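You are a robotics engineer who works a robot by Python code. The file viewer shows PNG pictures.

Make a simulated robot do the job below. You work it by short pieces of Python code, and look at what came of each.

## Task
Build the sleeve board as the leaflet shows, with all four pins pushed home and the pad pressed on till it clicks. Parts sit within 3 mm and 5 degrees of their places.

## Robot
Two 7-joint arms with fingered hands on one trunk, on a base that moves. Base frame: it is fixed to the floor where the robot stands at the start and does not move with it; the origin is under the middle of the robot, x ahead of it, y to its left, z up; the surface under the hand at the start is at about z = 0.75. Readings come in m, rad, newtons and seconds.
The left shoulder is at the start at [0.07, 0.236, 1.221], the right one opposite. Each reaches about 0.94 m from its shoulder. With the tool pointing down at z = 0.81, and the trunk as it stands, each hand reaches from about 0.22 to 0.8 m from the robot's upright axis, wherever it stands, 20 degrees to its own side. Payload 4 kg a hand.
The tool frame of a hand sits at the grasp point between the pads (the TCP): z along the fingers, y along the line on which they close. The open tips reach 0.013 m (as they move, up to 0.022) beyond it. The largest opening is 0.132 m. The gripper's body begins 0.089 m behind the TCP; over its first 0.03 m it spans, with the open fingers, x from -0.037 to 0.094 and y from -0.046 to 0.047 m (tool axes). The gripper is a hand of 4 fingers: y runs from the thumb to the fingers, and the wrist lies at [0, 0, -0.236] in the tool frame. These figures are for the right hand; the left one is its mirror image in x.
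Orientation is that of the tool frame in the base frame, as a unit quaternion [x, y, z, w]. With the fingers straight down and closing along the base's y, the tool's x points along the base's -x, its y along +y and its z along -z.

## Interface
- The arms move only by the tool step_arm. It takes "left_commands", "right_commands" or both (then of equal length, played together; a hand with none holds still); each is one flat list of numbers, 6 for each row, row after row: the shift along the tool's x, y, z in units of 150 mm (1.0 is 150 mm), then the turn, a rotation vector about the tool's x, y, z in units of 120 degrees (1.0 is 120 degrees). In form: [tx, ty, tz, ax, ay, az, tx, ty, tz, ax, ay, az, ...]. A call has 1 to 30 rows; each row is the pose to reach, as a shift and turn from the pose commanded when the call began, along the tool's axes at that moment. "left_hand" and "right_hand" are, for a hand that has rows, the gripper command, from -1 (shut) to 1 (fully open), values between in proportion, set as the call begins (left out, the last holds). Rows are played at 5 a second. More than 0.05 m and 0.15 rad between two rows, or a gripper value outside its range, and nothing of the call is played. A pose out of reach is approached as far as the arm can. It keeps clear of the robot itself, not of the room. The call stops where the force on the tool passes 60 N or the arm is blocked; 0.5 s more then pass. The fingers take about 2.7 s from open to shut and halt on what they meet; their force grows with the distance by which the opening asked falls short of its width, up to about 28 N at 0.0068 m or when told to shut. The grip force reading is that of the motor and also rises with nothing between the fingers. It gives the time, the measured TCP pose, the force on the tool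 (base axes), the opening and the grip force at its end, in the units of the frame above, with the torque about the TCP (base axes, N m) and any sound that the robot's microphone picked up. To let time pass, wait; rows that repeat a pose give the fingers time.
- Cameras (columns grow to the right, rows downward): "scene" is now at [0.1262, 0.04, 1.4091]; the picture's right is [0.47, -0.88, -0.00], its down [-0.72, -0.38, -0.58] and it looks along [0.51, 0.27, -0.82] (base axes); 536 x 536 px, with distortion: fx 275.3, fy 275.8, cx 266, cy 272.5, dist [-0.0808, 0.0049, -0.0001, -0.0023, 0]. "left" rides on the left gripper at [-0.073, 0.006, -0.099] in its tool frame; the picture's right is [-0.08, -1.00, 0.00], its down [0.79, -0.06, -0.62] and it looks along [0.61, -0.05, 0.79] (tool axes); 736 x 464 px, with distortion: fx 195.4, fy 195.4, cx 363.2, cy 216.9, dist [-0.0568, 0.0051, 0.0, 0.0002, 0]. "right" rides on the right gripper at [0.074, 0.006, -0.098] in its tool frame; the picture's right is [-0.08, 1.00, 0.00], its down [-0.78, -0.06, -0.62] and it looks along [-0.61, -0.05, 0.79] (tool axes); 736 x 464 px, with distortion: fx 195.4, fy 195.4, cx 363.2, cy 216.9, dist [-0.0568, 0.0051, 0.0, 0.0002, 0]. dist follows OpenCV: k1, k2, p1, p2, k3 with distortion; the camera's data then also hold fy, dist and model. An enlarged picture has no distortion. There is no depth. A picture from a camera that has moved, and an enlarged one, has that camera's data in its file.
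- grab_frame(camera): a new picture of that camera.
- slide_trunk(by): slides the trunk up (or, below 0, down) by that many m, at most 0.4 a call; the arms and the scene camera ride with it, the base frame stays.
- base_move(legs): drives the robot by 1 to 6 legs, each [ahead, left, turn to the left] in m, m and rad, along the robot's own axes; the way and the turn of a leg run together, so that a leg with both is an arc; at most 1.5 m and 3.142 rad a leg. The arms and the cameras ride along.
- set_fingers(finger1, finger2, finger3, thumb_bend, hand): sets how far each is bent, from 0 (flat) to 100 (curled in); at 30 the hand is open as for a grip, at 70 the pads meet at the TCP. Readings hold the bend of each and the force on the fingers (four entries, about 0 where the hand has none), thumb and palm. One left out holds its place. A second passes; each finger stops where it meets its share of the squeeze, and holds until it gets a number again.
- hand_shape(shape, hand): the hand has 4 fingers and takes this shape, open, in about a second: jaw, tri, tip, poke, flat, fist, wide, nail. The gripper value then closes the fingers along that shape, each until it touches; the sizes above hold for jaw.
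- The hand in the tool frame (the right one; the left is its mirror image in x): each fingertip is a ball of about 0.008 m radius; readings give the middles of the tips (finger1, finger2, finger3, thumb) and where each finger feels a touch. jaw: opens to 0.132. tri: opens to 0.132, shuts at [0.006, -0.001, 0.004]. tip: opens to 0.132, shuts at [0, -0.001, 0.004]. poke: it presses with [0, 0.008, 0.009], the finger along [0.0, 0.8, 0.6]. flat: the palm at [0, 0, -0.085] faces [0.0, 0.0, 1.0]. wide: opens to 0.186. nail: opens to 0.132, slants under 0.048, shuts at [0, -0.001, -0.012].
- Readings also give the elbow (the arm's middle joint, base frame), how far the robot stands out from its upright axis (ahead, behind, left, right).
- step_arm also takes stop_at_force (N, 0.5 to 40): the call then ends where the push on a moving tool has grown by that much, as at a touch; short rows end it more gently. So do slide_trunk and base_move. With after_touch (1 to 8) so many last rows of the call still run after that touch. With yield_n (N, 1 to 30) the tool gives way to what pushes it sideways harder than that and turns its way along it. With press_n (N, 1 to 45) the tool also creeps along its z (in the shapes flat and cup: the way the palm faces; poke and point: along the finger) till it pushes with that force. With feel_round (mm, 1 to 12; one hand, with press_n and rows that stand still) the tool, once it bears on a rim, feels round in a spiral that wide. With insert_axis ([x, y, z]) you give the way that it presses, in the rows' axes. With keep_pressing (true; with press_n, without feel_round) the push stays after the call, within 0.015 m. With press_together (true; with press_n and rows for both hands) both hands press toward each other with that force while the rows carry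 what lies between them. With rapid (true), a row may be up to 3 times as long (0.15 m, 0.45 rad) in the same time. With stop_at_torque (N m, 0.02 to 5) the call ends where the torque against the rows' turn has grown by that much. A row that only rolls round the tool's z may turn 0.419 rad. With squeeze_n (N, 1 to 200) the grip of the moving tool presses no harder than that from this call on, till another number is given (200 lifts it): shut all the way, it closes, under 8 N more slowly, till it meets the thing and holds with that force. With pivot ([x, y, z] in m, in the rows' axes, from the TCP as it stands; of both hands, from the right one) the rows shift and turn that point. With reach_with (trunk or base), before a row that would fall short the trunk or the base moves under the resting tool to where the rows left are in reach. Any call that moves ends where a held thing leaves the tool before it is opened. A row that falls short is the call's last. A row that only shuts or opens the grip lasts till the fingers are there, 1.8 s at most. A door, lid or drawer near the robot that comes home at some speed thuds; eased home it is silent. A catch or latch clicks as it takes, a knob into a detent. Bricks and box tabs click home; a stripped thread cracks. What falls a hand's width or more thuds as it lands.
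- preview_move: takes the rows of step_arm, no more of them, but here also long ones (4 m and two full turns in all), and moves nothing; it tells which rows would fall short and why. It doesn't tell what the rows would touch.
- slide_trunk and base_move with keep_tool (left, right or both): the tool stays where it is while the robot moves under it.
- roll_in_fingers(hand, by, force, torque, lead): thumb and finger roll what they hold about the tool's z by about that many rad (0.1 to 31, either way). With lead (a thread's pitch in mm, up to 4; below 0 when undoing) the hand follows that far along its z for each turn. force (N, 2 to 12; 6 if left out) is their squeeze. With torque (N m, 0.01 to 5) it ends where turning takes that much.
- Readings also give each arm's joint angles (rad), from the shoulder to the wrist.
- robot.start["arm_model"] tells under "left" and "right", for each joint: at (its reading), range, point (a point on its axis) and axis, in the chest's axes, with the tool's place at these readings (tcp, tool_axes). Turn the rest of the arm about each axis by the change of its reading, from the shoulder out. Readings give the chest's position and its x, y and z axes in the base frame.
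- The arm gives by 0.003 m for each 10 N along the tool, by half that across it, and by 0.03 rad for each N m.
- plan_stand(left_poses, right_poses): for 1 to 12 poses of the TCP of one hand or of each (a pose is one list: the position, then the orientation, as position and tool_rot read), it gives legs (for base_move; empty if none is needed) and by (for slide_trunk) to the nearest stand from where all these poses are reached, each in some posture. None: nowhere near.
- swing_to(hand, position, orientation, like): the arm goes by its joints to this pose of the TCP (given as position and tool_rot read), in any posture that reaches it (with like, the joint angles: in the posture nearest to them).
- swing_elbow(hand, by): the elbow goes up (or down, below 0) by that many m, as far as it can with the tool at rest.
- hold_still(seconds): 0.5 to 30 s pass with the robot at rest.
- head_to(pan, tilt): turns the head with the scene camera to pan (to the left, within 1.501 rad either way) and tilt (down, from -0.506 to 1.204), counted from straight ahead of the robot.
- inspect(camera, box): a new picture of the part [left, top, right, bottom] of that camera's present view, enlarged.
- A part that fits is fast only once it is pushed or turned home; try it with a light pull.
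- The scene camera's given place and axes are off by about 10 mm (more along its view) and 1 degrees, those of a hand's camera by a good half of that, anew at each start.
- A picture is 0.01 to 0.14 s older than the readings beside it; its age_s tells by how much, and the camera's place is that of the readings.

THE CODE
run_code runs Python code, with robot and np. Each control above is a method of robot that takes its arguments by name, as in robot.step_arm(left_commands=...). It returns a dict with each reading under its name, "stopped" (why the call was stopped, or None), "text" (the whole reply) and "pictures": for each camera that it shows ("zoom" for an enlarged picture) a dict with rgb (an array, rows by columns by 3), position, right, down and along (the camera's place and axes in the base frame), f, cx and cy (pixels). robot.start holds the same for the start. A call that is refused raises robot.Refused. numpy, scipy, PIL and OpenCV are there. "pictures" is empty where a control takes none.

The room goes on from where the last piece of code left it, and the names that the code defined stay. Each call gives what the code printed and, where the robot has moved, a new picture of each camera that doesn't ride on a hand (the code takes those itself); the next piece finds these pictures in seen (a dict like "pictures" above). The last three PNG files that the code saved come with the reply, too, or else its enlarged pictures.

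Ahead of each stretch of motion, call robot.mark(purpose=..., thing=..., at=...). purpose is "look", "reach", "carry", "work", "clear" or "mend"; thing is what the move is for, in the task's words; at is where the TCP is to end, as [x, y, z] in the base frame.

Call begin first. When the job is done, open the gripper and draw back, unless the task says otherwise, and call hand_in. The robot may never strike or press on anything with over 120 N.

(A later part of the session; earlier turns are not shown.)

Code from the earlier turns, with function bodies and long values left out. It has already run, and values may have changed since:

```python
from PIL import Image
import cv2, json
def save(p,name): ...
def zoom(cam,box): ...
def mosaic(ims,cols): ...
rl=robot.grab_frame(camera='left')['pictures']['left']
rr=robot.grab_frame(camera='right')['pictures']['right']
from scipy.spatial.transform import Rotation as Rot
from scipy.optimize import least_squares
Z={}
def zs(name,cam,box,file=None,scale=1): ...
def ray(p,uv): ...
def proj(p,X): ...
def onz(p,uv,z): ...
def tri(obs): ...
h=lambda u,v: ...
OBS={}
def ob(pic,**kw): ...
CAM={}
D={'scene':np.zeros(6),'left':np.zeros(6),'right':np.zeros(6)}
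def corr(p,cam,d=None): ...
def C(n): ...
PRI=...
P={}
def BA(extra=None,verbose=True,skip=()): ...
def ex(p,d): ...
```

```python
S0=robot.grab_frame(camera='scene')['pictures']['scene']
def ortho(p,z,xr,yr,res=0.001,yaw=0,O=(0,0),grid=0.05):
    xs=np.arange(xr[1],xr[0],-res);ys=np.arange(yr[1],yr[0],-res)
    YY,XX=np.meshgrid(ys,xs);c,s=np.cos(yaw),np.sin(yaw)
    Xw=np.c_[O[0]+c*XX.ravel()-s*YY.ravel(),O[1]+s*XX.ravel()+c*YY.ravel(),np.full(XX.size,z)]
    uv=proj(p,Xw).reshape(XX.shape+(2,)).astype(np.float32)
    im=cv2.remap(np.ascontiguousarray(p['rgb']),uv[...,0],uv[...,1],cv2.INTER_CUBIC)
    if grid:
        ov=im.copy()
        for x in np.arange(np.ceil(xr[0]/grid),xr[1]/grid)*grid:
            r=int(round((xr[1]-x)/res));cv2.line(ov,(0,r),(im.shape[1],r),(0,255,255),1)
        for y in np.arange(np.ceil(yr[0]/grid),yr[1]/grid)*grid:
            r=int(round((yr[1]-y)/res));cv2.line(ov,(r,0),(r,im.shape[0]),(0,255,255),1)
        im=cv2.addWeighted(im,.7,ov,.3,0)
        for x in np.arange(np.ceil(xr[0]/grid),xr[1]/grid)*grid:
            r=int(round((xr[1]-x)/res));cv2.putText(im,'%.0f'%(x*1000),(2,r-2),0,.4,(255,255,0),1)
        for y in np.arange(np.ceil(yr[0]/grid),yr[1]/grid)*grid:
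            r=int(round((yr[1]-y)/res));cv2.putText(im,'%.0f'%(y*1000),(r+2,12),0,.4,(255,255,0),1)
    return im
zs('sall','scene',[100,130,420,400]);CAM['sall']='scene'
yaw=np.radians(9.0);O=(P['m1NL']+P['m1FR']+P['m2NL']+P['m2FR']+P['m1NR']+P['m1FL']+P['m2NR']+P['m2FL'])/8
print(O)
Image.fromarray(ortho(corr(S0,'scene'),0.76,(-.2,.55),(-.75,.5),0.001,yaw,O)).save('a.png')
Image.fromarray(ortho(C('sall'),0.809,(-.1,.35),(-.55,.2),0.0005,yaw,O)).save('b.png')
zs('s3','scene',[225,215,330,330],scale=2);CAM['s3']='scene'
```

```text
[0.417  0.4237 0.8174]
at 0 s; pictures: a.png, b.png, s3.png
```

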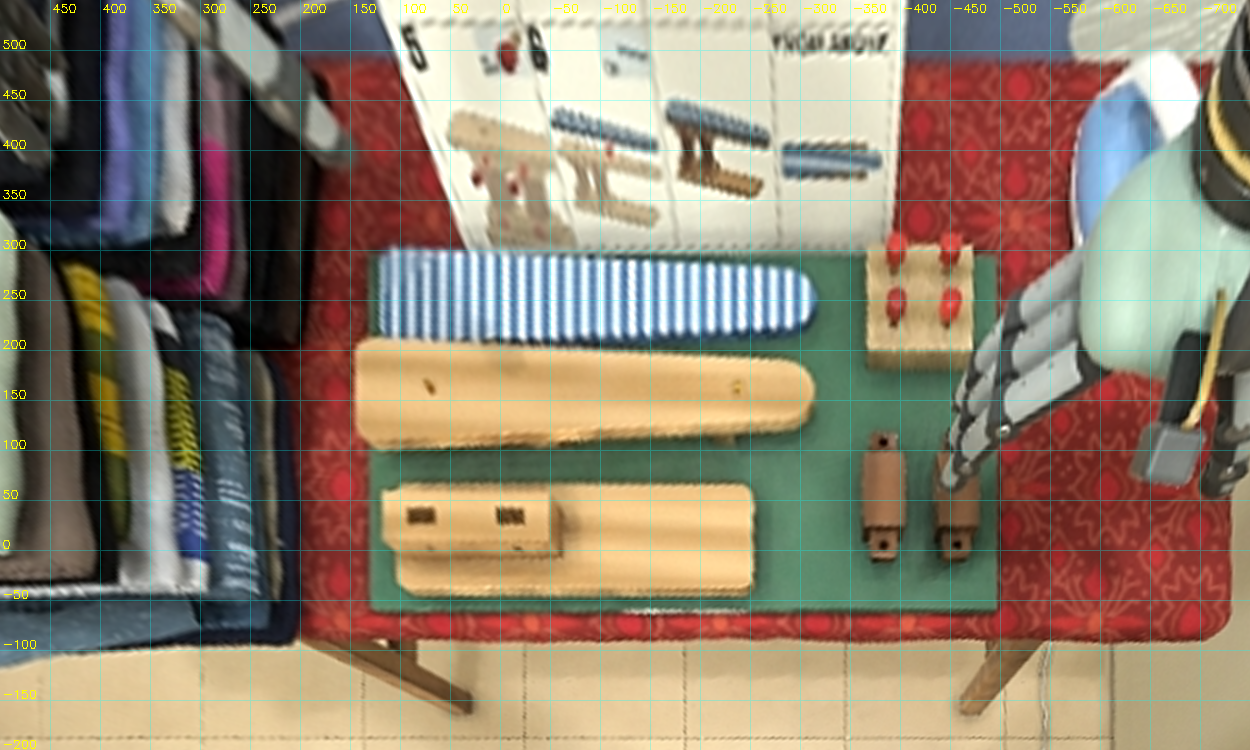

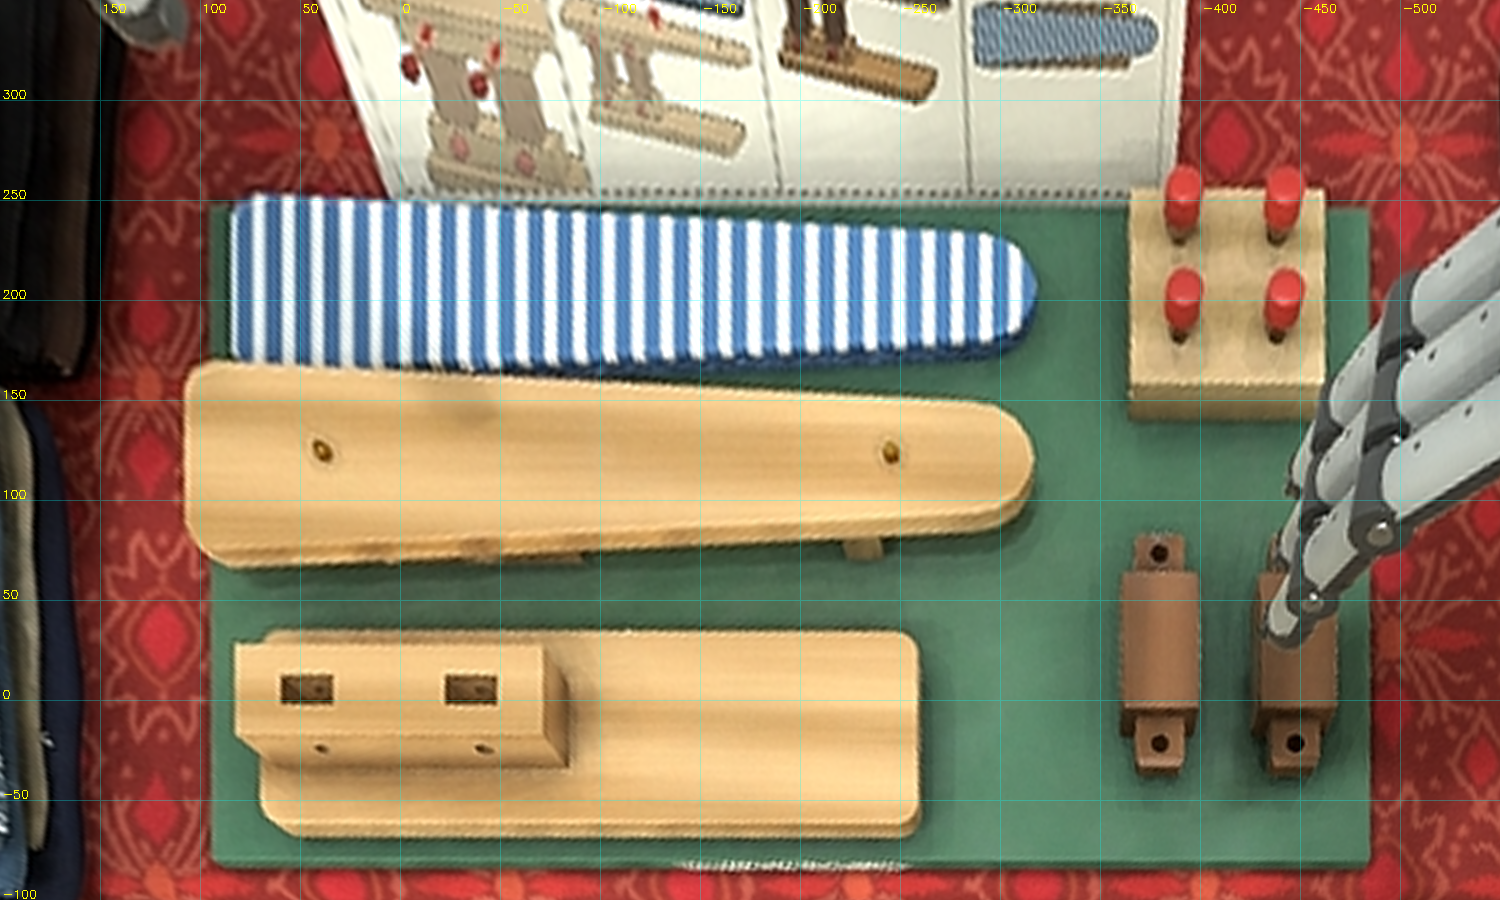

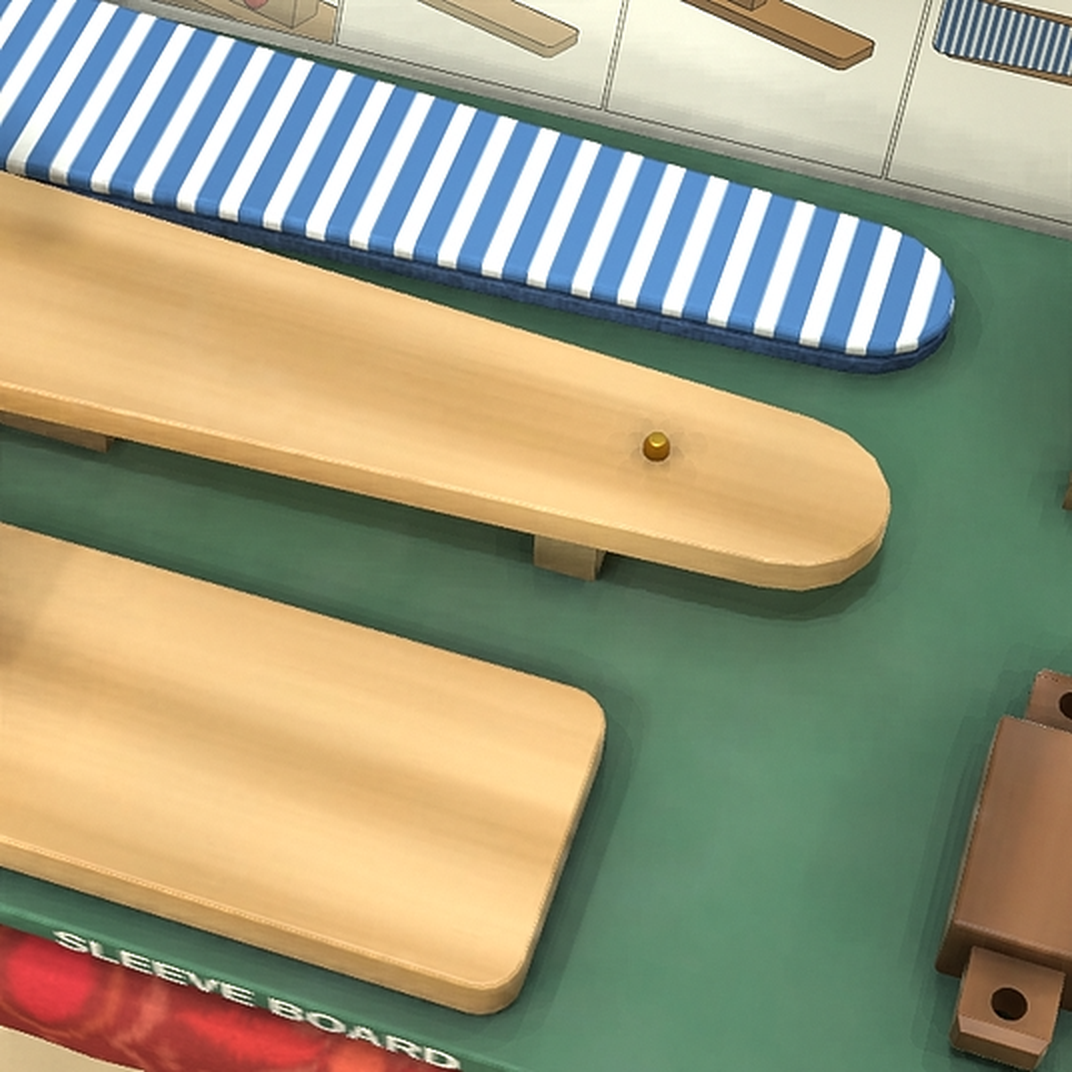

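```python
YAW=np.radians(9.0);OW=np.array([O[0],O[1],0.])
def RW(): return Rot.from_euler('z',YAW).as_matrix()
def W(a,l,z): return OW+RW()@np.array([a,l,z])
def toW(X): return (np.array(X)-OW)@RW()
def Rx(d): return Rot.from_euler('x',d,degrees=True).as_matrix()
def Ry(d): return Rot.from_euler('y',d,degrees=True).as_matrix()
def Rz(d): return Rot.from_euler('z',d,degrees=True).as_matrix()
DN=np.diag([-1.,1,-1])   # default: x toward robot
DF=np.diag([1.,-1,-1])   # x away
def pose(p,R): return list(map(float,p))+list(map(float,Rot.from_matrix(R).as_quat()))
def PW(a,l,z,R): return pose(W(a,l,z),RW()@R)
for k in ['An','Af','Bn','Bf','pNL','pNR','pFL','pFR','h1','h2','st1','st2','kNL','kFR']: print(k,toW(P[k]))
def tryplan(name,**kw):
    try:
        r=robot.plan_stand(**kw); print(name,{k:r[k] for k in r if k in('legs','by')},r['text'][:300])
    except robot.Refused as e: print(name,'refused',e)
for phi in (0,15,30):
    Rins=Ry(-(90-phi))@DF
    rp=[PW(.04,-.382,.78,DF),PW(.04,-.452,.78,DF),PW(0,.04,.855,Ry(-90)@DF),PW(0,-.04,.855,Ry(-90)@DF),
        PW(.255,-.443,.80,Ry(-phi)@DN),PW(-.09,.04,.803,Rx(-12)@Rins),PW(-.09,.04,.901,Rins),PW(-.034,.04,.803,Rx(-12)@Rins)]
    tryplan('right %d'%phi,right_poses=rp)
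    Rins=Ry(-(90-phi))@DN
    lp=[PW(.04,-.382,.78,DN),PW(.04,-.452,.78,DN),PW(0,.04,.855,Ry(-90)@DN),PW(0,-.04,.855,Ry(-90)@DN),
        PW(.255,-.443,.80,Ry(-phi)@DF),PW(-.09,-.04,.803,Rx(12)@Rins),PW(-.09,-.04,.901,Rins),PW(-.034,.04,.803,Rx(12)@Rins)]
    tryplan('left %d'%phi,left_poses=lp)
print((Ry(-90)@DF))
```

```text
An [-0.0093 -0.3822  0.7856]
Af [ 0.0898 -0.3822  0.7858]
Bn [-0.0092 -0.4524  0.7856]
Bf [ 0.0898 -0.4523  0.7856]
pNL [ 0.2046 -0.3915  0.8099]
pNR [ 0.2061 -0.4423  0.8085]
pFL [ 0.2537 -0.3918  0.8115]
pFR [ 0.2582 -0.4425  0.8073]
h1 [-0.022   0.0407  0.8033]
h2 [-0.022  -0.0398  0.803 ]
st1 [0.1212 0.0357 0.8158]
st2 [ 0.1211 -0.2465  0.8157]
kNL [ 0.1769 -0.3668  0.7861]
kFR [ 0.2776 -0.4674  0.7869]
right 0 {'legs': [[-0.075, 0.3, 0.0], [0.0, 0.0, 0.524]], 'by': 0.0} legs: [[-0.075, 0.3, 0.0], [0.0, 0.0, 0.524]]
by: 0.0
left 0 {'legs': [[0.15, -0.15, 0.0]], 'by': -0.1} legs: [[0.15, -0.15, 0.0]]
by: -0.1
right 15 {'legs': None, 'by': None} legs: None
by: None
left 15 {'legs': [[0.075, -0.075, 0.0]], 'by': 0.0} legs: [[0.075, -0.075, 0.0]]
by: 0.0
right 30 {'legs': None, 'by': None} legs: None
by: None
left 30 {'legs': [[0.15, 0.0, 0.0]], 'by': 0.1} legs: [[0.15, 0.0, 0.0]]
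by: 0.1
[[ 0.  0.  1.]
 [ 0. -1.  0.]
 [ 1.  0. -0.]]
at 0 s; pictures: scene
```

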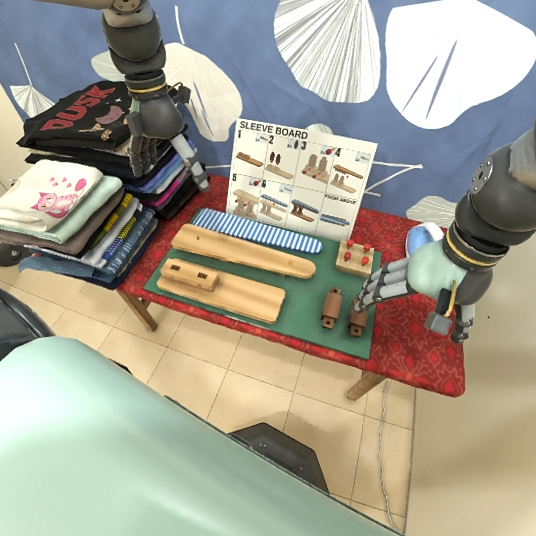

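```python
AM=robot.start['arm_model']
def rodr(a,t):
    K=np.array([[0,-a[2],a[1]],[a[2],0,-a[0]],[-a[1],a[0],0]]);return np.eye(3)+np.sin(t)*K+(1-np.cos(t))*K@K
MOD={}
for s in AM:
    m=AM[s];ax=np.array(m['axis']);ax/=np.linalg.norm(ax,axis=1)[:,None]
    T=np.array(m['tool_axes']).T;U,_,Vt=np.linalg.svd(T)
    MOD[s]=dict(q0=np.array(m['at']),rg=np.array(m['range']),pt=np.array(m['point']),ax=ax,tcp=np.array(m['tcp']),R=U@Vt)
def fk(s,q):
    m=MOD[s];R=np.eye(3);t=np.zeros(3);pts=[];axs=[]
    for i in range(7):
        pts.append(R@m['pt'][i]+t);axs.append(R@m['ax'][i])
        Ri=rodr(m['ax'][i],q[i]-m['q0'][i]);t=t+R@(m['pt'][i]-Ri@m['pt'][i]);R=R@Ri
    return R@m['tcp']+t,R@m['R'],np.array(pts),np.array(axs)
def ik(s,p,R,q,it=60,center=0.0):
    rg=MOD[s]['rg'];q=np.array(q,float);mid=rg.mean(1);hw=(rg[:,1]-rg[:,0])/2
    for k in range(it):
        x,Rt,pts,axs=fk(s,q)
        e=np.r_[p-x,0.3*Rot.from_matrix(R@Rt.T).as_rotvec()]
        if np.linalg.norm(e)<1e-4 and (center==0 or k>15): break
        J=np.r_[np.cross(axs,x-pts).T,0.3*axs.T]
        act=np.ones(7,bool)
        for _ in range(2):
            Ja=J*act;Ji=Ja.T@np.linalg.inv(Ja@Ja.T+1e-4*np.eye(6));dq=Ji@e
            if center and k<it-8: dq+=(np.eye(7)-Ji@Ja)@(-center*((q-mid)/hw)**5*act)
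            bad=((q<=rg[:,0]+1e-6)&(dq<0))|((q>=rg[:,1]-1e-6)&(dq>0))
            if not bad.any():break
            act&=~bad
        dq*=min(1,0.4/max(1e-9,abs(dq).max()));q=np.clip(q+dq,rg[:,0],rg[:,1])
    return q,np.linalg.norm(e)
def margin(s,q): rg=MOD[s]['rg'];return np.minimum(q-rg[:,0],rg[:,1]-q).min()
rng=np.random.default_rng(0)
def sols(s,pW,RWt,stand,n=6):
    # stand=(a,l,heading deg rel W,chest z)
    Rs=Rz(stand[2]);p=Rs.T@(np.array(pW)-np.array([stand[0],stand[1],stand[3]]));R=Rs.T@RWt
    out=[]
    for i in range(n):
        rg=MOD[s]['rg'];q0=np.array([0.8,0.6,0,1.5,0,0,0])+rng.uniform(-1,1,7)*np.array([1,.8,1.5,.5,.8,.8,2.5])
        q,e=ik(s,p,R,np.clip(q0,rg[:,0],rg[:,1]),center=.3)
        if e<1e-3: out.append(q)
    out.sort(key=lambda q:-margin(s,q));return out
for s in MOD:
    x,R,pts,axs=fk(s,np.zeros(7));print(s,x,R,pts,axs,sep='\n')
import time
st=(-.478,-.353,-9,1.221)
for nm,p,R in [('post',(.04,-.382,.78),DN),('place',(0,.04,.855),Ry(-90)@DN),('place',(0,.04,.855),Ry(-90)@DF),('pin',(-.09,-.04,.803),Ry(-90)@DN),('pin',(-.09,-.04,.803),Ry(-90)@DF),('pick',(.255,-.443,.8),DN)]:
    t=time.time();o=sols('left',p,R,st);print(nm,time.time()-t)
    for q in o[:3]: print('   ',q,margin('left',q),fk('left',q)[2][3])
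```

```text
left
[ 0.069   0.2352 -0.9416]
[[ 0.0002  1.      0.0028]
 [ 1.     -0.0002  0.0011]
 [ 0.0011  0.0028 -1.    ]]
[[ 0.0662  0.1609  0.0007]
 [ 0.0662  0.2342  0.0007]
 [ 0.0666  0.2344 -0.1035]
 [ 0.0987  0.2347 -0.3465]
 [ 0.0681  0.235  -0.6268]
 [ 0.0683  0.2351 -0.7053]
 [ 0.0685  0.2351 -0.7603]]
[[ 0.     -1.     -0.0011]
 [ 1.     -0.      0.003 ]
 [-0.003  -0.0011  1.    ]
 [-0.0001 -1.     -0.0011]
 [ 1.     -0.0001  0.0029]
 [-0.0001 -1.     -0.0012]
 [-0.0028 -0.0011  1.    ]]
right
[ 0.0693 -0.2357 -0.9421]
[[ 0.0002  1.      0.0031]
 [ 1.     -0.0002  0.0011]
 [ 0.0011  0.0031 -1.    ]]
[[ 0.0662 -0.1636  0.0003]
 [ 0.0662 -0.2369  0.0002]
 [ 0.0665 -0.2367 -0.104 ]
 [ 0.0987 -0.2364 -0.3471]
 [ 0.0682 -0.236  -0.6273]
 [ 0.0684 -0.236  -0.7058]
 [ 0.0687 -0.2359 -0.7608]]
[[ 0.     -1.     -0.0011]
 [-1.      0.     -0.0031]
 [ 0.0031  0.0011 -1.    ]
 [-0.0001 -1.     -0.0012]
 [-1.      0.0002 -0.003 ]
 [-0.0001 -1.     -0.0011]
 [ 0.0031  0.0011 -1.    ]]
post 0.29814743995666504
    [ 0.3706 -0.0234 -0.5544  1.6259  0.4388 -1.994   1.8532] 0.013096258632596447 [ 0.2177  0.21   -0.3125]
place 0.2083268165588379
    [-0.8525  0.4108  0.2524  2.017   0.274   0.2394  2.1153] 0.29946869530903397 [-0.1505  0.3804 -0.2302]
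    [-0.4393 -0.2157  0.9216  1.9917 -0.7528  0.1615  1.724 ] 0.18574905804416333 [-0.0622  0.1847 -0.3198]
place 0.13293051719665527
    [-0.6379 -0.0251  0.6526  2.0135 -0.39    0.2272 -1.2826] 0.37628898228378516 [-0.1199  0.2449 -0.2941]
    [-0.8373  0.3585  0.295   2.0192  0.2002  0.2445 -1.0546] 0.31463917835577415 [-0.1522  0.3649 -0.2377]
    [-0.5326 -0.1397  0.7993  2.003  -0.5971  0.1951 -1.3605] 0.26175528177708685 [-0.0903  0.2085 -0.3099]
pin 0.16802597045898438
    [-0.7661  0.7893 -0.6039  1.9358  1.1833  0.2591  2.1992] 0.28282123400893466 [-0.0929  0.4685 -0.2028]
    [-0.9667  0.2884  0.0036  1.9999  0.4333  0.4465  1.9485] 0.18526288458123075 [-0.1894  0.3334 -0.2149]
    [-0.8195 -0.2485  0.5397  2.0004 -0.4223  0.4479  1.6298] 0.15295244826573287 [-0.1636  0.1647 -0.2523]
pin 0.0762631893157959
    [-0.9225 -0.0289  0.2991  2.01   -0.0547  0.4722 -1.375 ] 0.22943256928040556 [-0.192   0.2337 -0.2338]
    [-0.859  -0.182   0.4601  2.0052 -0.3068  0.4595 -1.469 ] 0.21945092438794345 [-0.1753  0.1854 -0.2462]
    [-0.8525 -0.1941  0.474   2.0045 -0.3274  0.4577 -1.4767] 0.20737215826338803 [-0.1734  0.1816 -0.2472]
pick 0.28087377548217773
at 0 s; pictures: none, as the robot has not moved
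```

```python
def bodyclear(s,q):
    x,R,pts,_=fk(s,q)
    S=np.vstack([np.linspace(pts[3],pts[4],6),np.linspace(pts[5],x,5)])
    def box(S,c,hs): return np.linalg.norm(np.maximum(abs(S-c)-hs,0),axis=1)
    return min(box(S,np.array([0.03,0,-.08]),np.array([.12,.14,.2])).min(),box(S,np.array([-0.03,0,-.6]),np.array([.08,.07,.5])).min())-0.05
def score(s,p,R,st,n=8):
    o=sols(s,p,R,st,n)
    if not o: return None
    o.sort(key=lambda q:-min(margin(s,q),bodyclear(s,q)*5));return o[0]
TP=[('far',(.255,-.443,.80),DF),('plc',(0,.04,.855),Ry(-90)@DF),('lo',(-.09,.04,.803),Rx(-12)@Ry(-85)@DF),('up',(-.09,.04,.901),Ry(-90)@DF)]
for st in [(-.505,-.045,21,1.221),(-.5,-.1,30,1.221),(-.5,-.15,10,1.221),(-.55,-.05,35,1.15),(-.48,-.1,20,1.3),(-.46,-.2,0,1.25)]:
    print(st)
    for nm,p,R in TP:
        q=score('right',p,R,st)
        print('  ',nm,None if q is None else (q.round(2),round(margin('right',q),2),round(bodyclear('right',q),3),fk('right',q)[2][3].round(2)))
```

```text
(-0.505, -0.045, 21, 1.221)
   far (array([ 0.82,  0.5 ,  0.35,  0.71,  0.62, -1.66,  0.72]), np.float64(0.35), np.float64(0.264), array([ 0.31, -0.41, -0.18]))
   plc (array([-0.23, -0.07, -0.8 ,  1.75,  1.13,  0.16,  1.42]), np.float64(0.34), np.float64(0.007), array([ 0.01, -0.19, -0.34]))
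   lo (array([-0.43, -0.16, -0.82,  1.69,  1.13,  0.32,  1.26]), np.float64(0.25), np.float64(-0.043), array([-0.06, -0.16, -0.32]))
   up (array([-0.44, -0.1 , -0.94,  1.95,  1.15,  0.31,  1.24]), np.float64(0.3), np.float64(-0.05), array([-0.06, -0.17, -0.32]))
(-0.5, -0.1, 30, 1.221)
   far (array([ 1.55,  0.52,  2.08,  0.83,  1.18,  0.32, -0.89]), np.float64(0.28), np.float64(0.307), array([ 0.35, -0.43, -0.02]))
   plc (array([-0.22, -0.17, -0.72,  1.69,  1.19,  0.23,  1.41]), np.float64(0.23), np.float64(0.002), array([ 0.02, -0.16, -0.34]))
   lo (array([-0.41, -0.29, -0.74,  1.6 ,  1.2 ,  0.4 ,  1.28]), np.float64(0.11), np.float64(-0.05), array([-0.04, -0.12, -0.31]))
   up (array([-0.44, -0.25, -0.86,  1.87,  1.18,  0.4 ,  1.24]), np.float64(0.15), np.float64(-0.05), array([-0.05, -0.13, -0.31]))
(-0.5, -0.15, 10, 1.221)
   far (array([ 1.04,  0.17,  0.12,  0.5 ,  0.81, -1.54,  0.74]), np.float64(0.46), np.float64(0.226), array([ 0.38, -0.3 , -0.15]))
   plc (array([-0.05, -0.38, -0.96,  1.27,  1.15,  0.23,  1.48]), np.float64(0.03), np.float64(-0.024), array([ 0.07, -0.09, -0.31]))
   lo (array([-0.2 , -0.4 , -1.05,  1.18,  1.28,  0.3 ,  1.37]), np.float64(0.0), np.float64(-0.05), array([ 0.02, -0.08, -0.31]))
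   up (array([-0.3 , -0.38, -1.07,  1.53,  1.14,  0.36,  1.27]), np.float64(0.02), np.float64(-0.05), array([-0.01, -0.08, -0.3 ]))
(-0.55, -0.05, 35, 1.15)
   far (array([ 0.75,  0.78,  0.49,  0.75,  0.61, -1.8 ,  0.7 ]), np.float64(0.2), np.float64(0.315), array([ 0.25, -0.49, -0.15]))
   plc (array([-0.27, -0.07, -0.56,  2.05,  1.1 ,  0.06,  1.22]), np.float64(0.33), np.float64(-0.02), array([-0.  , -0.19, -0.34]))
   lo (array([-0.45, -0.14, -0.7 ,  2.01,  1.19,  0.22,  1.08]), np.float64(0.27), np.float64(-0.023), array([-0.06, -0.17, -0.32]))
   up (array([-0.44, -0.14, -0.79,  2.24,  1.17,  0.24,  1.03]), np.float64(0.26), np.float64(-0.05), array([-0.06, -0.17, -0.32]))
(-0.48, -0.1, 20, 1.3)
   far (array([ 0.7 ,  0.52,  0.43,  0.67, -0.88, -1.47,  2.14]), np.float64(0.53), np.float64(0.258), array([ 0.28, -0.42, -0.21]))
   plc (array([-0.19, -0.27, -0.73,  1.31,  1.11,  0.39,  1.62]), np.float64(0.13), np.float64(-0.031), array([ 0.03, -0.12, -0.33]))
   lo (array([-0.34, -0.37, -0.72,  1.17,  1.16,  0.54,  1.5 ]), np.float64(0.03), np.float64(-0.05), array([-0.02, -0.09, -0.31]))
   up (array([-0.42, -0.28, -0.86,  1.53,  1.14,  0.49,  1.46]), np.float64(0.12), np.float64(-0.05), array([-0.05, -0.12, -0.31]))
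(-0.46, -0.2, 0, 1.25)
   far (array([ 1.  ,  0.09, -0.01,  0.5 , -0.71, -1.49,  2.21]), np.float64(0.47), np.float64(0.209), array([ 0.38, -0.27, -0.16]))
   plc None
   lo None
   up None
at 0 s; pictures: none, as the robot has not moved
```

```python
HL=Ry(-90)@DN
TP=[('postB',(.045,-.452,.79),DN),('pinFR',(.255,-.443,.81),Rz(60)@DN),('pinFR0',(.255,-.443,.81),DN),('plc',(-.012,.04,.857),HL),('lo2',(-.10,-.04,.803),Rx(12)@HL),('up2',(-.10,-.04,.901),HL),('pad',(.235,-.1,.78),Rz(90)@DN)]
for st in [(-.478,-.353,-9,1.221),(-.42,-.353,-9,1.16),(-.40,-.36,-9,1.221),(-.42,-.36,-20,1.221)]:
    print(st)
    for nm,p,R in TP:
        q=score('left',p,R,st)
        print('  ',nm,None if q is None else (q.round(2),round(float(margin('left',q)),2),round(float(bodyclear('left',q)),3),fk('left',q)[2][3].round(2)))
cs=corr(S0,'scene')
for uv in [(415,390),(408,530),(412,460)]: print('wall foot',onz(cs,uv,0.0))
zs('s4','scene',[215,100,445,290],scale=1.5);CAM['s4']='scene'
zs('r3','right',[270,200,520,400],scale=1.5);CAM['r3']='right'
```

```text
(-0.478, -0.353, -9, 1.221)
   postB (array([ 1.53,  0.05, -1.91,  1.3 , -1.23,  0.05, -1.72]), 0.24, 0.227, array([ 0.41,  0.22, -0.02]))
   pinFR None
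   pinFR0 None
   plc (array([-0.89,  0.4 ,  0.26,  2.04,  0.27,  0.26,  2.11]), 0.26, 0.192, array([-0.16,  0.38, -0.22]))
   lo2 (array([-0.93,  0.57, -0.29,  1.97,  0.86,  0.39,  1.89]), 0.22, 0.15, array([-0.15,  0.41, -0.2 ]))
   up2 (array([-0.98,  0.97, -0.53,  2.29,  1.27,  0.19,  2.06]), 0.17, 0.124, array([-0.09,  0.51, -0.14]))
   pad (array([ 1.47, -0.02,  1.99,  0.63,  1.23,  0.27,  1.05]), 0.24, 0.235, array([ 0.41,  0.26, -0.05]))
(-0.42, -0.353, -9, 1.16)
   postB (array([ 1.77,  0.06, -2.01,  1.64, -1.13,  0.17, -1.41]), 0.34, 0.223, array([0.41, 0.23, 0.06]))
   pinFR (array([ 1.23, -0.21, -0.08,  0.32, -1.2 , -1.56, -2.08]), 0.19, 0.197, array([ 0.4 ,  0.16, -0.08]))
   pinFR0 (array([ 0.91, -0.28, -0.15,  0.9 , -0.18, -1.84,  2.21]), 0.12, 0.148, array([ 0.35,  0.13, -0.18]))
   plc (array([-0.84, -0.13,  0.77,  2.26, -0.44,  0.25,  1.98]), 0.25, 0.063, array([-0.18,  0.21, -0.25]))
   lo2 (array([-1.05,  0.85, -0.57,  2.17,  1.28,  0.37,  1.91]), 0.11, 0.115, array([-0.13,  0.48, -0.14]))
   up2 None
   pad (array([ 1.76, -0.23,  2.18,  1.3 ,  1.07,  0.33,  0.64]), 0.17, 0.21, array([0.41, 0.18, 0.05]))
(-0.4, -0.36, -9, 1.221)
   postB (array([ 1.58,  0.09, -1.97,  1.63, -1.17, -0.01, -1.45]), 0.29, 0.226, array([ 0.41,  0.24, -0.01]))
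   pinFR (array([ 1.54, -0.21, -2.22,  0.54, -1.18,  0.52, -1.08]), 0.19, 0.2, array([ 0.4 ,  0.14, -0.03]))
   pinFR0 (array([ 1.56, -0.2 , -2.27,  0.59, -1.13,  0.56, -2.06]), 0.2, 0.202, array([ 0.4 ,  0.14, -0.02]))
   plc (array([-0.98,  0.06,  0.53,  2.09, -0.12,  0.43,  1.99]), 0.18, 0.12, array([-0.2 ,  0.27, -0.22]))
   lo2 (array([-0.98,  0.71, -0.56,  1.93,  1.23,  0.46,  2.02]), 0.17, 0.139, array([-0.15,  0.45, -0.17]))
   up2 (array([-1.14,  0.95, -0.62,  2.28,  1.4 ,  0.4 ,  2.1 ]), 0.01, 0.11, array([-0.12,  0.51, -0.11]))
   pad (array([ 1.52,  0.75, -1.94,  1.26, -1.18,  0.09, -0.87]), 0.29, 0.313, array([ 0.34,  0.45, -0.02]))
(-0.42, -0.36, -20, 1.221)
   postB (array([ 1.65,  0.31, -2.07,  1.77, -1.09, -0.01, -1.36]), 0.38, 0.241, array([0.41, 0.31, 0.01]))
   pinFR (array([ 1.7 , -0.4 ,  2.39,  0.98,  0.96,  0.5 ,  0.71]), 0.0, 0.195, array([0.39, 0.12, 0.02]))
   pinFR0 (array([ 1.6 ,  0.17, -2.12,  0.89, -1.15,  0.36, -2.01]), 0.31, 0.242, array([ 0.41,  0.27, -0.01]))
   plc (array([-1.01, -0.1 ,  0.69,  2.06, -0.13,  0.49,  2.03]), 0.14, 0.095, array([-0.22,  0.22, -0.2 ]))
   lo2 (array([-1.11,  0.55, -0.4 ,  1.89,  1.27,  0.51,  2.1 ]), 0.04, 0.129, array([-0.19,  0.4 , -0.16]))
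   up2 None
   pad (array([ 1.53, -0.09,  1.95,  1.36,  1.19,  0.04,  0.64]), 0.28, 0.229, array([ 0.41,  0.23, -0.02]))
wall foot [ 0.7484 -0.4813  0.    ]
wall foot [ 0.1768 -0.5888  0.    ]
wall foot [ 0.4359 -0.5369  0.    ]
at 0 s; pictures: s4.png, r3.png
```

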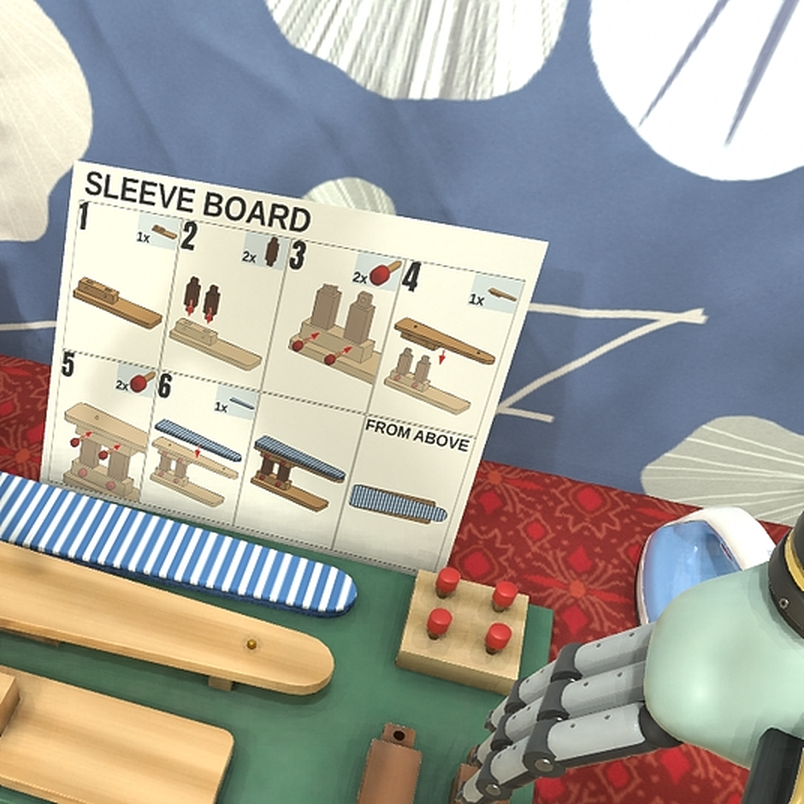

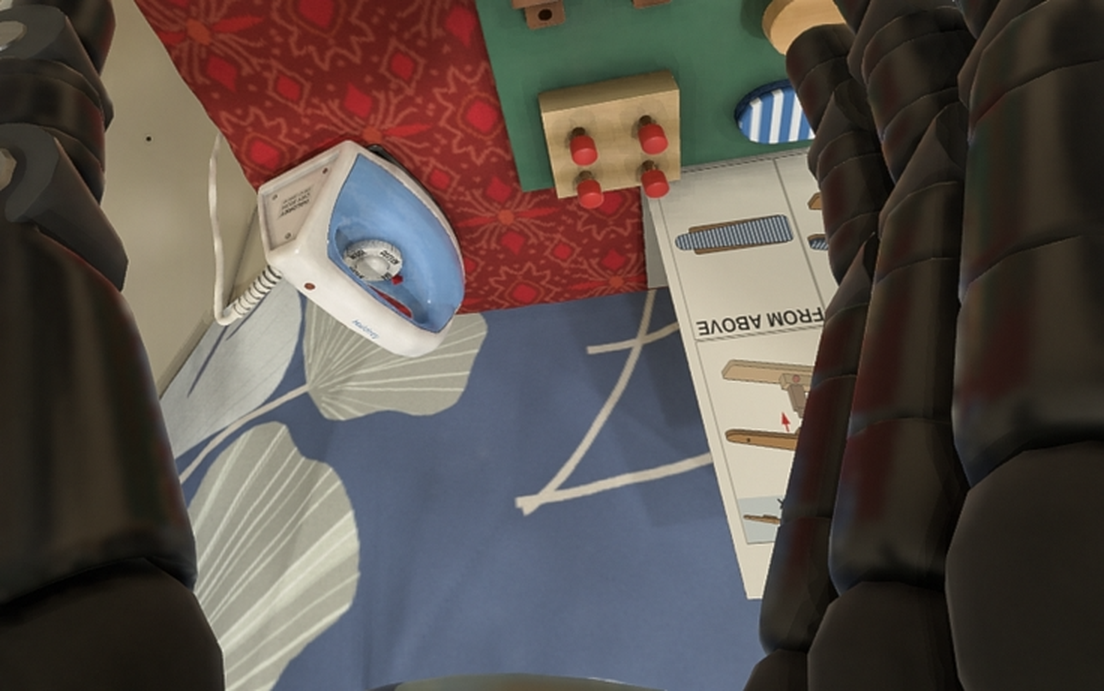

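```python
from scipy.spatial.transform import Slerp
from scipy.interpolate import PchipInterpolator, CubicSpline
LAST=dict(robot.start)
def meas(s,r=None):
    r=r or LAST
    return np.array(r[s+'_position'],float),Rot.from_quat(r[s+'_tool_rot']).as_matrix()
CMD={s:meas(s) for s in('left','right')}
def rows_of(start,poses):
    p0,R0=start;out=[]
    for p,R in poses:
        out+=list(R0.T@(p-p0)/0.15)+list(Rot.from_matrix(R0.T@R).as_rotvec()/np.radians(120))
    return [float(x) for x in out]
def WP(a,l,z,R): return (W(a,l,z),RW()@R)
def prev(**kw):
    a={s+'_commands':rows_of(CMD[s],v) for s,v in kw.items()}
    try:
        r=robot.preview_move(**a);return r
    except robot.Refused as e: print('refused',e)
r=prev(right=[(np.array([.38,-.22,1.0]),DN)]);print(r)
hh=lambda u,v:((u+.5)/1.5-.5,(v+.5)/1.5-.5)
print('leaflet TR',toW(tri([(C('s4'),hh(549,242)),(C('r3'),hh(748,598))])[0]))
print('leaflet BR',toW(onz(C('s4'),hh(441,578),.757)),toW(onz(C('r3'),hh(643,190),.757)))
for uv in [(348,141),(430,190),(465,290),(420,355),(260,188)]: print('iron',toW(onz(C('r3'),hh(*uv),.76)),toW(onz(C('r3'),hh(*uv),.85)))
for uv in [(638,600),(650,545),(720,508)]: print('iron s',toW(onz(C('s4'),hh(*uv),.76)),toW(onz(C('s4'),hh(*uv),.85)))
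st=(-.478,-.353,-9,1.221)
for phi in (15,20):
  for nm,p,R in [('postB',(.045,-.452,.79),DF),('postA',(.045,-.382,.79),DF),('FR',(.255,-.443,.81),Rz(-20)@Ry(-phi)@DF),('lo',(-.10,-.04,.803),Rx(12)@Ry(-90+phi)@DN),('up',(-.10,-.04,.901),Rx(-12)@Ry(-90+phi)@DN)]:
    o=sols('left',p,R,st,8);print(phi,nm)
    for q in o[:1]+o[-1:]: print('   ',q.round(2),round(margin('left',q),2),fk('left',q)[2][3].round(2))
```

```text
{'stopped': None, 'text': 'every row is in reach\nright fingertips at the last pose, as now bent (base frame): [[0.355, -0.147, 0.995], [0.378, -0.147, 0.995], [0.401, -0.147, 0.995], [0.379, -0.296, 0.996]]', 'every row is in reach': '', 'right fingertips at the last pose, as now bent (base frame)': [[0.355, -0.147, 0.995], [0.378, -0.147, 0.995], [0.401, -0.147, 0.995], [0.379, -0.296, 0.996]], 'pictures': {}}
leaflet TR [ 0.4448 -0.3926  1.0191]
leaflet BR [ 0.3027 -0.391   0.757 ] [ 0.3224 -0.391   0.757 ]
iron [ 0.1951 -0.6301  0.76  ] [ 0.1106 -0.5904  0.85  ]
iron [ 0.2723 -0.5786  0.76  ] [ 0.169  -0.5514  0.85  ]
iron [ 0.4374 -0.5822  0.76  ] [ 0.2939 -0.5542  0.85  ]
iron [ 0.5602 -0.6643  0.76  ] [ 0.3868 -0.6162  0.85  ]
iron [ 0.2328 -0.7265  0.76  ] [ 0.1392 -0.6634  0.85  ]
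iron s [ 0.3326 -0.5727  0.76  ] [ 0.2383 -0.5386  0.85  ]
iron s [ 0.4125 -0.5819  0.76  ] [ 0.3071 -0.5465  0.85  ]
iron s [ 0.492  -0.6495  0.76  ] [ 0.3755 -0.6047  0.85  ]
15 postB
    [ 1.6   0.03 -2.03  1.33 -1.13  0.14  1.48] 0.34 [ 0.41  0.22 -0.  ]
    [ 0.45 -0.16 -0.57  1.47  0.31 -1.95 -1.12] 0.06 [ 0.24  0.16 -0.29]
15 postA
    [ 1.55  0.25 -1.93  1.5  -1.21  0.    1.41] 0.26 [ 0.41  0.29 -0.02]
    [ 0.36 -0.06 -0.48  1.64  0.28 -2.   -1.2 ] 0.0 [ 0.22  0.2  -0.31]
15 FR
    [ 0.98 -0.12 -0.33  0.68 -0.77 -1.31 -0.67] 0.28 [ 0.37  0.18 -0.17]
    [ 0.85 -0.29 -0.21  0.8   0.45 -1.42 -1.86] 0.11 [ 0.34  0.13 -0.19]
15 lo
    [-0.88  0.88 -0.55  2.18  1.13 -0.05  1.87] 0.27 [-0.1   0.49 -0.17]
    [-1.07  0.31  0.02  2.21  0.41  0.08  1.69] 0.08 [-0.21  0.34 -0.19]
15 up
    [-0.98 -0.24  0.68  2.49 -0.55 -0.03  2.16] 0.02 [-0.2   0.17 -0.21]
    [-0.98 -0.24  0.68  2.49 -0.55 -0.03  2.16] 0.02 [-0.2   0.17 -0.21]
20 postB
    [ 0.47 -0.14 -0.62  1.46  0.45 -1.96 -1.21] 0.05 [ 0.24  0.17 -0.29]
    [ 0.52 -0.11 -0.72  1.43  0.68 -1.98 -1.37] 0.02 [ 0.26  0.17 -0.28]
20 postA
    [ 1.54  0.26 -1.91  1.5  -1.22 -0.01  1.41] 0.25 [ 0.41  0.29 -0.02]
    [ 0.37 -0.06 -0.49  1.63  0.3  -2.   -1.21] 0.0 [ 0.22  0.2  -0.31]
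20 FR
    [ 1.41  0.01 -1.7   0.69 -1.06 -0.17  0.47] 0.41 [ 0.41  0.21 -0.06]
    [ 0.8  -0.13 -0.29  0.95 -0.43 -1.39 -1.01] 0.27 [ 0.33  0.18 -0.22]
20 lo
    [-0.89  0.92 -0.55  2.24  1.12 -0.17  1.84] 0.26 [-0.09  0.5  -0.16]
    [-0.69  1.05 -0.85  2.23  1.33 -0.22  1.88] 0.14 [-0.04  0.52 -0.16]
20 up
at 0 s; pictures: scene
```

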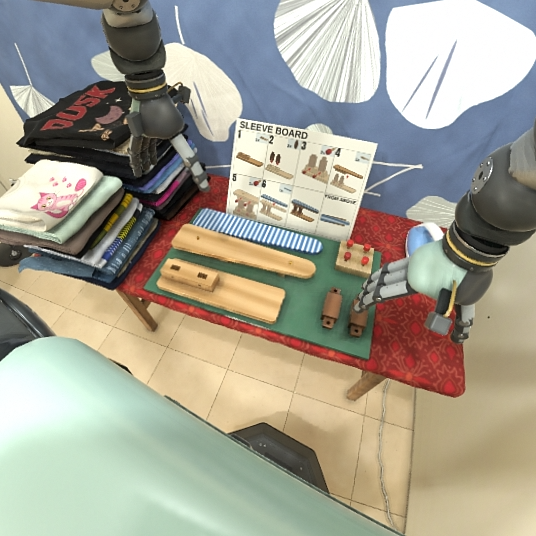

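```python
from scipy.spatial.transform import RotationSpline
def dense(poses,n=400):
    P_=np.array([p for p,R in poses]);Rs=Rot.from_matrix(np.array([R for p,R in poses]))
    d=np.r_[0,np.cumsum([max(np.linalg.norm(P_[i+1]-P_[i])/.05,(Rs[i].inv()*Rs[i+1]).magnitude()/.15,1e-3) for i in range(len(P_)-1)])]
    t=np.linspace(0,d[-1],n)
    if len(poses)==2: return np.linspace(P_[0],P_[1],n),Slerp(d,Rs)(t)
    return PchipInterpolator(d,P_)(t),Slerp(d,Rs)(t)
def timed(start,poses,v=.045,w=.135,n=None,e0=2.5,e1=3.5):
    Pd,Rd=dense([start]+list(poses))
    ds=np.maximum(np.linalg.norm(np.diff(Pd,axis=0),axis=1)/v,(Rd[:-1].inv()*Rd[1:]).magnitude()/w)+1e-9
    s=np.r_[0,np.cumsum(ds)];N=n or 1
    while True:
        k=np.arange(N)+.5;vel=np.minimum(1,np.minimum(k/e0 if e0 else 1,(N-k)/e1 if e1 else 1))*np.ones(N)
        if vel.sum()>=s[-1] or n: break
        N+=1
    si=np.cumsum(vel)/vel.sum()*s[-1];si[-1]=s[-1];si=np.minimum(si,s[-1])
    Pi=np.array([np.interp(si,s,Pd[:,j]) for j in range(3)]).T;Ri=Slerp(s,Rd)(si).as_matrix()
    return list(zip(Pi,Ri))
def show(r,hands=('left',)):
    print('t',r.get('time'),'stopped:',r['stopped'])
    for s in hands:
        p,R=meas(s,r);print(' ',s,'W',toW(p),'F(W)',(np.array(r[s+'_ft_force'])@RW()).round(1),'T',r[s+'_torque'],'gap',r[s+'_finger_gap'],'ff',r[s+'_finger forces'])
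        print('    q',r[s+'_joint angles'],'elbow',r[s+'_elbow'],'err mm',((p-CMD[s][0])@RW()*1000).round(1),'deg',np.degrees(Rot.from_matrix(R@CMD[s][1].T).as_rotvec()@RW()).round(2))
    known=('time','left_','right_','trunk travel','robot x','stands out','chest','head pan')
    for ln in r['text'].split('\n'):
        if not ln.startswith(known): print('  >',ln)
def play(left=None,right=None,quiet=False,**kw):
    global LAST
    seq={s:v for s,v in(('left',left),('right',right)) if v is not None}
    N=max(len(v) for v in seq.values())
    for s in seq: seq[s]=list(seq[s])+[seq[s][-1]]*(N-len(seq[s]))
    for i in range(0,N,30):
        a={s+'_commands':rows_of(CMD[s],v[i:i+30]) for s,v in seq.items()}
        r=robot.step_arm(**a,**kw);LAST=r
        for s,v in seq.items(): CMD[s]=v[i:i+30][-1]
        if r['stopped']: break
    if not quiet or r['stopped']: show(r,tuple(seq))
    if r['stopped'] or 'press_n' in kw or 'yield_n' in kw:
        for s in seq: CMD[s]=meas(s,r)
    return r
def go(s,poses,v=.045,w=.135,e0=2.5,e1=3.5,**kw):
    return play(**{s:timed(CMD[s],poses,v,w,None,e0,e1)},**kw)
def gv(gap): return float(np.clip(gap/.066-1,-1,1))
# right waiting pose
Rwait=Rz(60)@Ry(-80)@DF
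st=(-.478,-.353,-9,1.221)
qr=np.array(LAST['right_joint angles'])
for q in sols('right',(-.16,-.60,.93),Rwait,st,10):
    E=np.array([fk('right',qr+(q-qr)*t)[2][[3,4,5]] for t in np.linspace(0,1,20)]);T=np.array([fk('right',qr+(q-qr)*t)[0] for t in np.linspace(0,1,20)])
    print(q.round(2),round(margin('right',q),2),'elbow',E[-1,0].round(2),'min y',E[:,:,1].min().round(3),'tcp range',T.min(0).round(2),T.max(0).round(2))
hover=WP(.045,-.382,.87,DF)
lw=[(W(.06,-.13,1.04),Rz(75)@DN),(W(.045,-.34,.95),Rz(160)@DN),hover]
L=timed(CMD['left'],lw);print(len(L));print(prev(left=L[:30])['text'])
```

```text
[-0.58  0.7   0.45  2.19 -1.08  0.49  2.09] 0.32 elbow [-0.05 -0.47 -0.23] min y -0.471 tcp range [ 0.3  -0.19 -0.29] [ 0.4   0.06 -0.15]
[-0.6   0.73  0.44  2.2  -1.03  0.5   2.09] 0.32 elbow [-0.05 -0.48 -0.22] min y -0.478 tcp range [ 0.3  -0.19 -0.29] [ 0.4   0.06 -0.16]
[-0.61  0.74  0.43  2.2  -1.02  0.51  2.1 ] 0.31 elbow [-0.05 -0.48 -0.22] min y -0.48 tcp range [ 0.3  -0.19 -0.29] [ 0.4   0.06 -0.16]
[-0.23  1.67 -0.78  2.23  0.33  0.6   2.42] 0.28 elbow [ 0.09 -0.58  0.01] min y -0.585 tcp range [ 0.34 -0.19 -0.29] [ 0.4   0.02 -0.18]
[ 0.18  1.64 -1.15  2.23  0.27  0.6   2.4 ] 0.28 elbow [ 0.08 -0.59 -0.  ] min y -0.585 tcp range [ 0.34 -0.19 -0.29] [ 0.4   0.01 -0.18]
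[ 0.59  1.64 -1.54  2.23  0.23  0.6   2.39] 0.28 elbow [ 0.07 -0.59 -0.01] min y -0.586 tcp range [ 0.35 -0.19 -0.29] [ 0.4  -0.01 -0.18]
28
left hand would fall short: row 19, 20, 21, 22, 23, 24, 25, 26, 27, 28 (row 19: joint 1, 2 at its end (1 is at the shoulder); short by 0.009 m and 0.052 rad; another posture of the arm reaches the last pose; with reach_with the robot looks for a place from which the rows are in reach)
left fingertips at the last pose, as now bent (base frame): [[0.51, -0.024, 0.864], [0.532, -0.02, 0.864], [0.555, -0.017, 0.864], [0.509, 0.128, 0.865]]
at 0 s; pictures: scene
```

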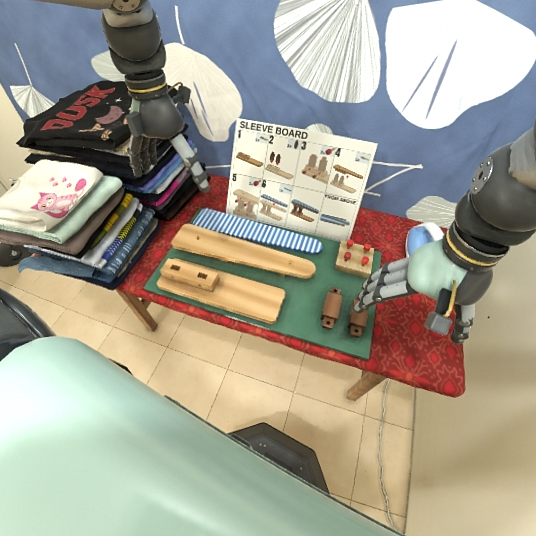

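```python
cl=corr(rl,'left');cr=corr(rr,'right')
for uv in [(240,35),(270,95),(288,130)]: print('wall r',onz(cr,uv,0))
for uv in [(517,160),(500,190)]: print('wall l',onz(cl,uv,0))
zs('l3','left',[380,140,660,400],scale=1.5);CAM['l3']='left'
zs('l4','left',[0,0,330,240],scale=1.5);CAM['l4']='left'
ql=np.array(LAST['left_joint angles']);CH=np.array(LAST['chest position'])
for tgt in [((.045,-.382,.87),DF),((.03,-.36,.93),DF)]:
  for q in sols('left',tgt[0],tgt[1],st,10)[:3]:
    print(q.round(2))
    for t in np.linspace(0,1,9):
        x,R,pts,_=fk('left',ql+(q-ql)*t);print('    ',toW(x+CH).round(2),R[:,2].round(2),'elbow',(pts[3]+CH).round(2))
    break
```

```text
wall r [ 0.1467 -0.5927  0.    ]
wall r [ 0.3941 -0.5374  0.    ]
wall r [ 0.57   -0.4963  0.    ]
wall l [ 0.1409 -0.5984  0.    ]
wall l [-0.0847 -0.5961  0.    ]
[ 1.82  0.24 -2.06  1.64 -1.12  0.22  1.55]
     [ 0.05 -0.01  1.08] [ 0.  0. -1.] elbow [0.17 0.47 1.46]
     [0.03 0.06 1.05] [ 0.11 -0.17 -0.98] elbow [0.11 0.53 1.4 ]
     [0.02 0.06 0.98] [ 0.18 -0.36 -0.91] elbow [0.08 0.57 1.31]
     [ 0.02 -0.01  0.91] [ 0.17 -0.55 -0.82] elbow [0.1  0.58 1.22]
     [ 0.03 -0.13  0.87] [ 0.07 -0.67 -0.74] elbow [0.16 0.57 1.15]
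     [ 0.03 -0.25  0.86] [-0.07 -0.69 -0.72] elbow [0.25 0.52 1.13]
     [ 0.01 -0.34  0.86] [-0.19 -0.57 -0.8 ] elbow [0.33 0.46 1.15]
     [ 0.01 -0.39  0.86] [-0.18 -0.33 -0.93] elbow [0.39 0.38 1.21]
     [ 0.05 -0.38  0.87] [-0. -0. -1.] elbow [0.41 0.29 1.29]
[ 1.93  0.33 -2.    1.78 -1.2   0.28  1.58]
     [ 0.05 -0.01  1.08] [ 0.  0. -1.] elbow [0.17 0.47 1.46]
     [0.03 0.06 1.06] [ 0.11 -0.17 -0.98] elbow [0.1  0.53 1.4 ]
     [0.01 0.05 1.  ] [ 0.18 -0.36 -0.92] elbow [0.07 0.57 1.32]
     [ 0.02 -0.02  0.94] [ 0.17 -0.54 -0.82] elbow [0.09 0.58 1.23]
     [ 0.03 -0.13  0.91] [ 0.08 -0.67 -0.74] elbow [0.16 0.57 1.17]
     [ 0.03 -0.24  0.91] [-0.06 -0.68 -0.73] elbow [0.24 0.53 1.15]
     [ 0.01 -0.33  0.92] [-0.17 -0.57 -0.8 ] elbow [0.32 0.48 1.18]
     [ 0.   -0.37  0.92] [-0.17 -0.33 -0.93] elbow [0.38 0.4  1.24]
     [ 0.03 -0.36  0.93] [ 0. -0. -1.] elbow [0.39 0.32 1.33]
at 0 s; pictures: l3.png, l4.png
```

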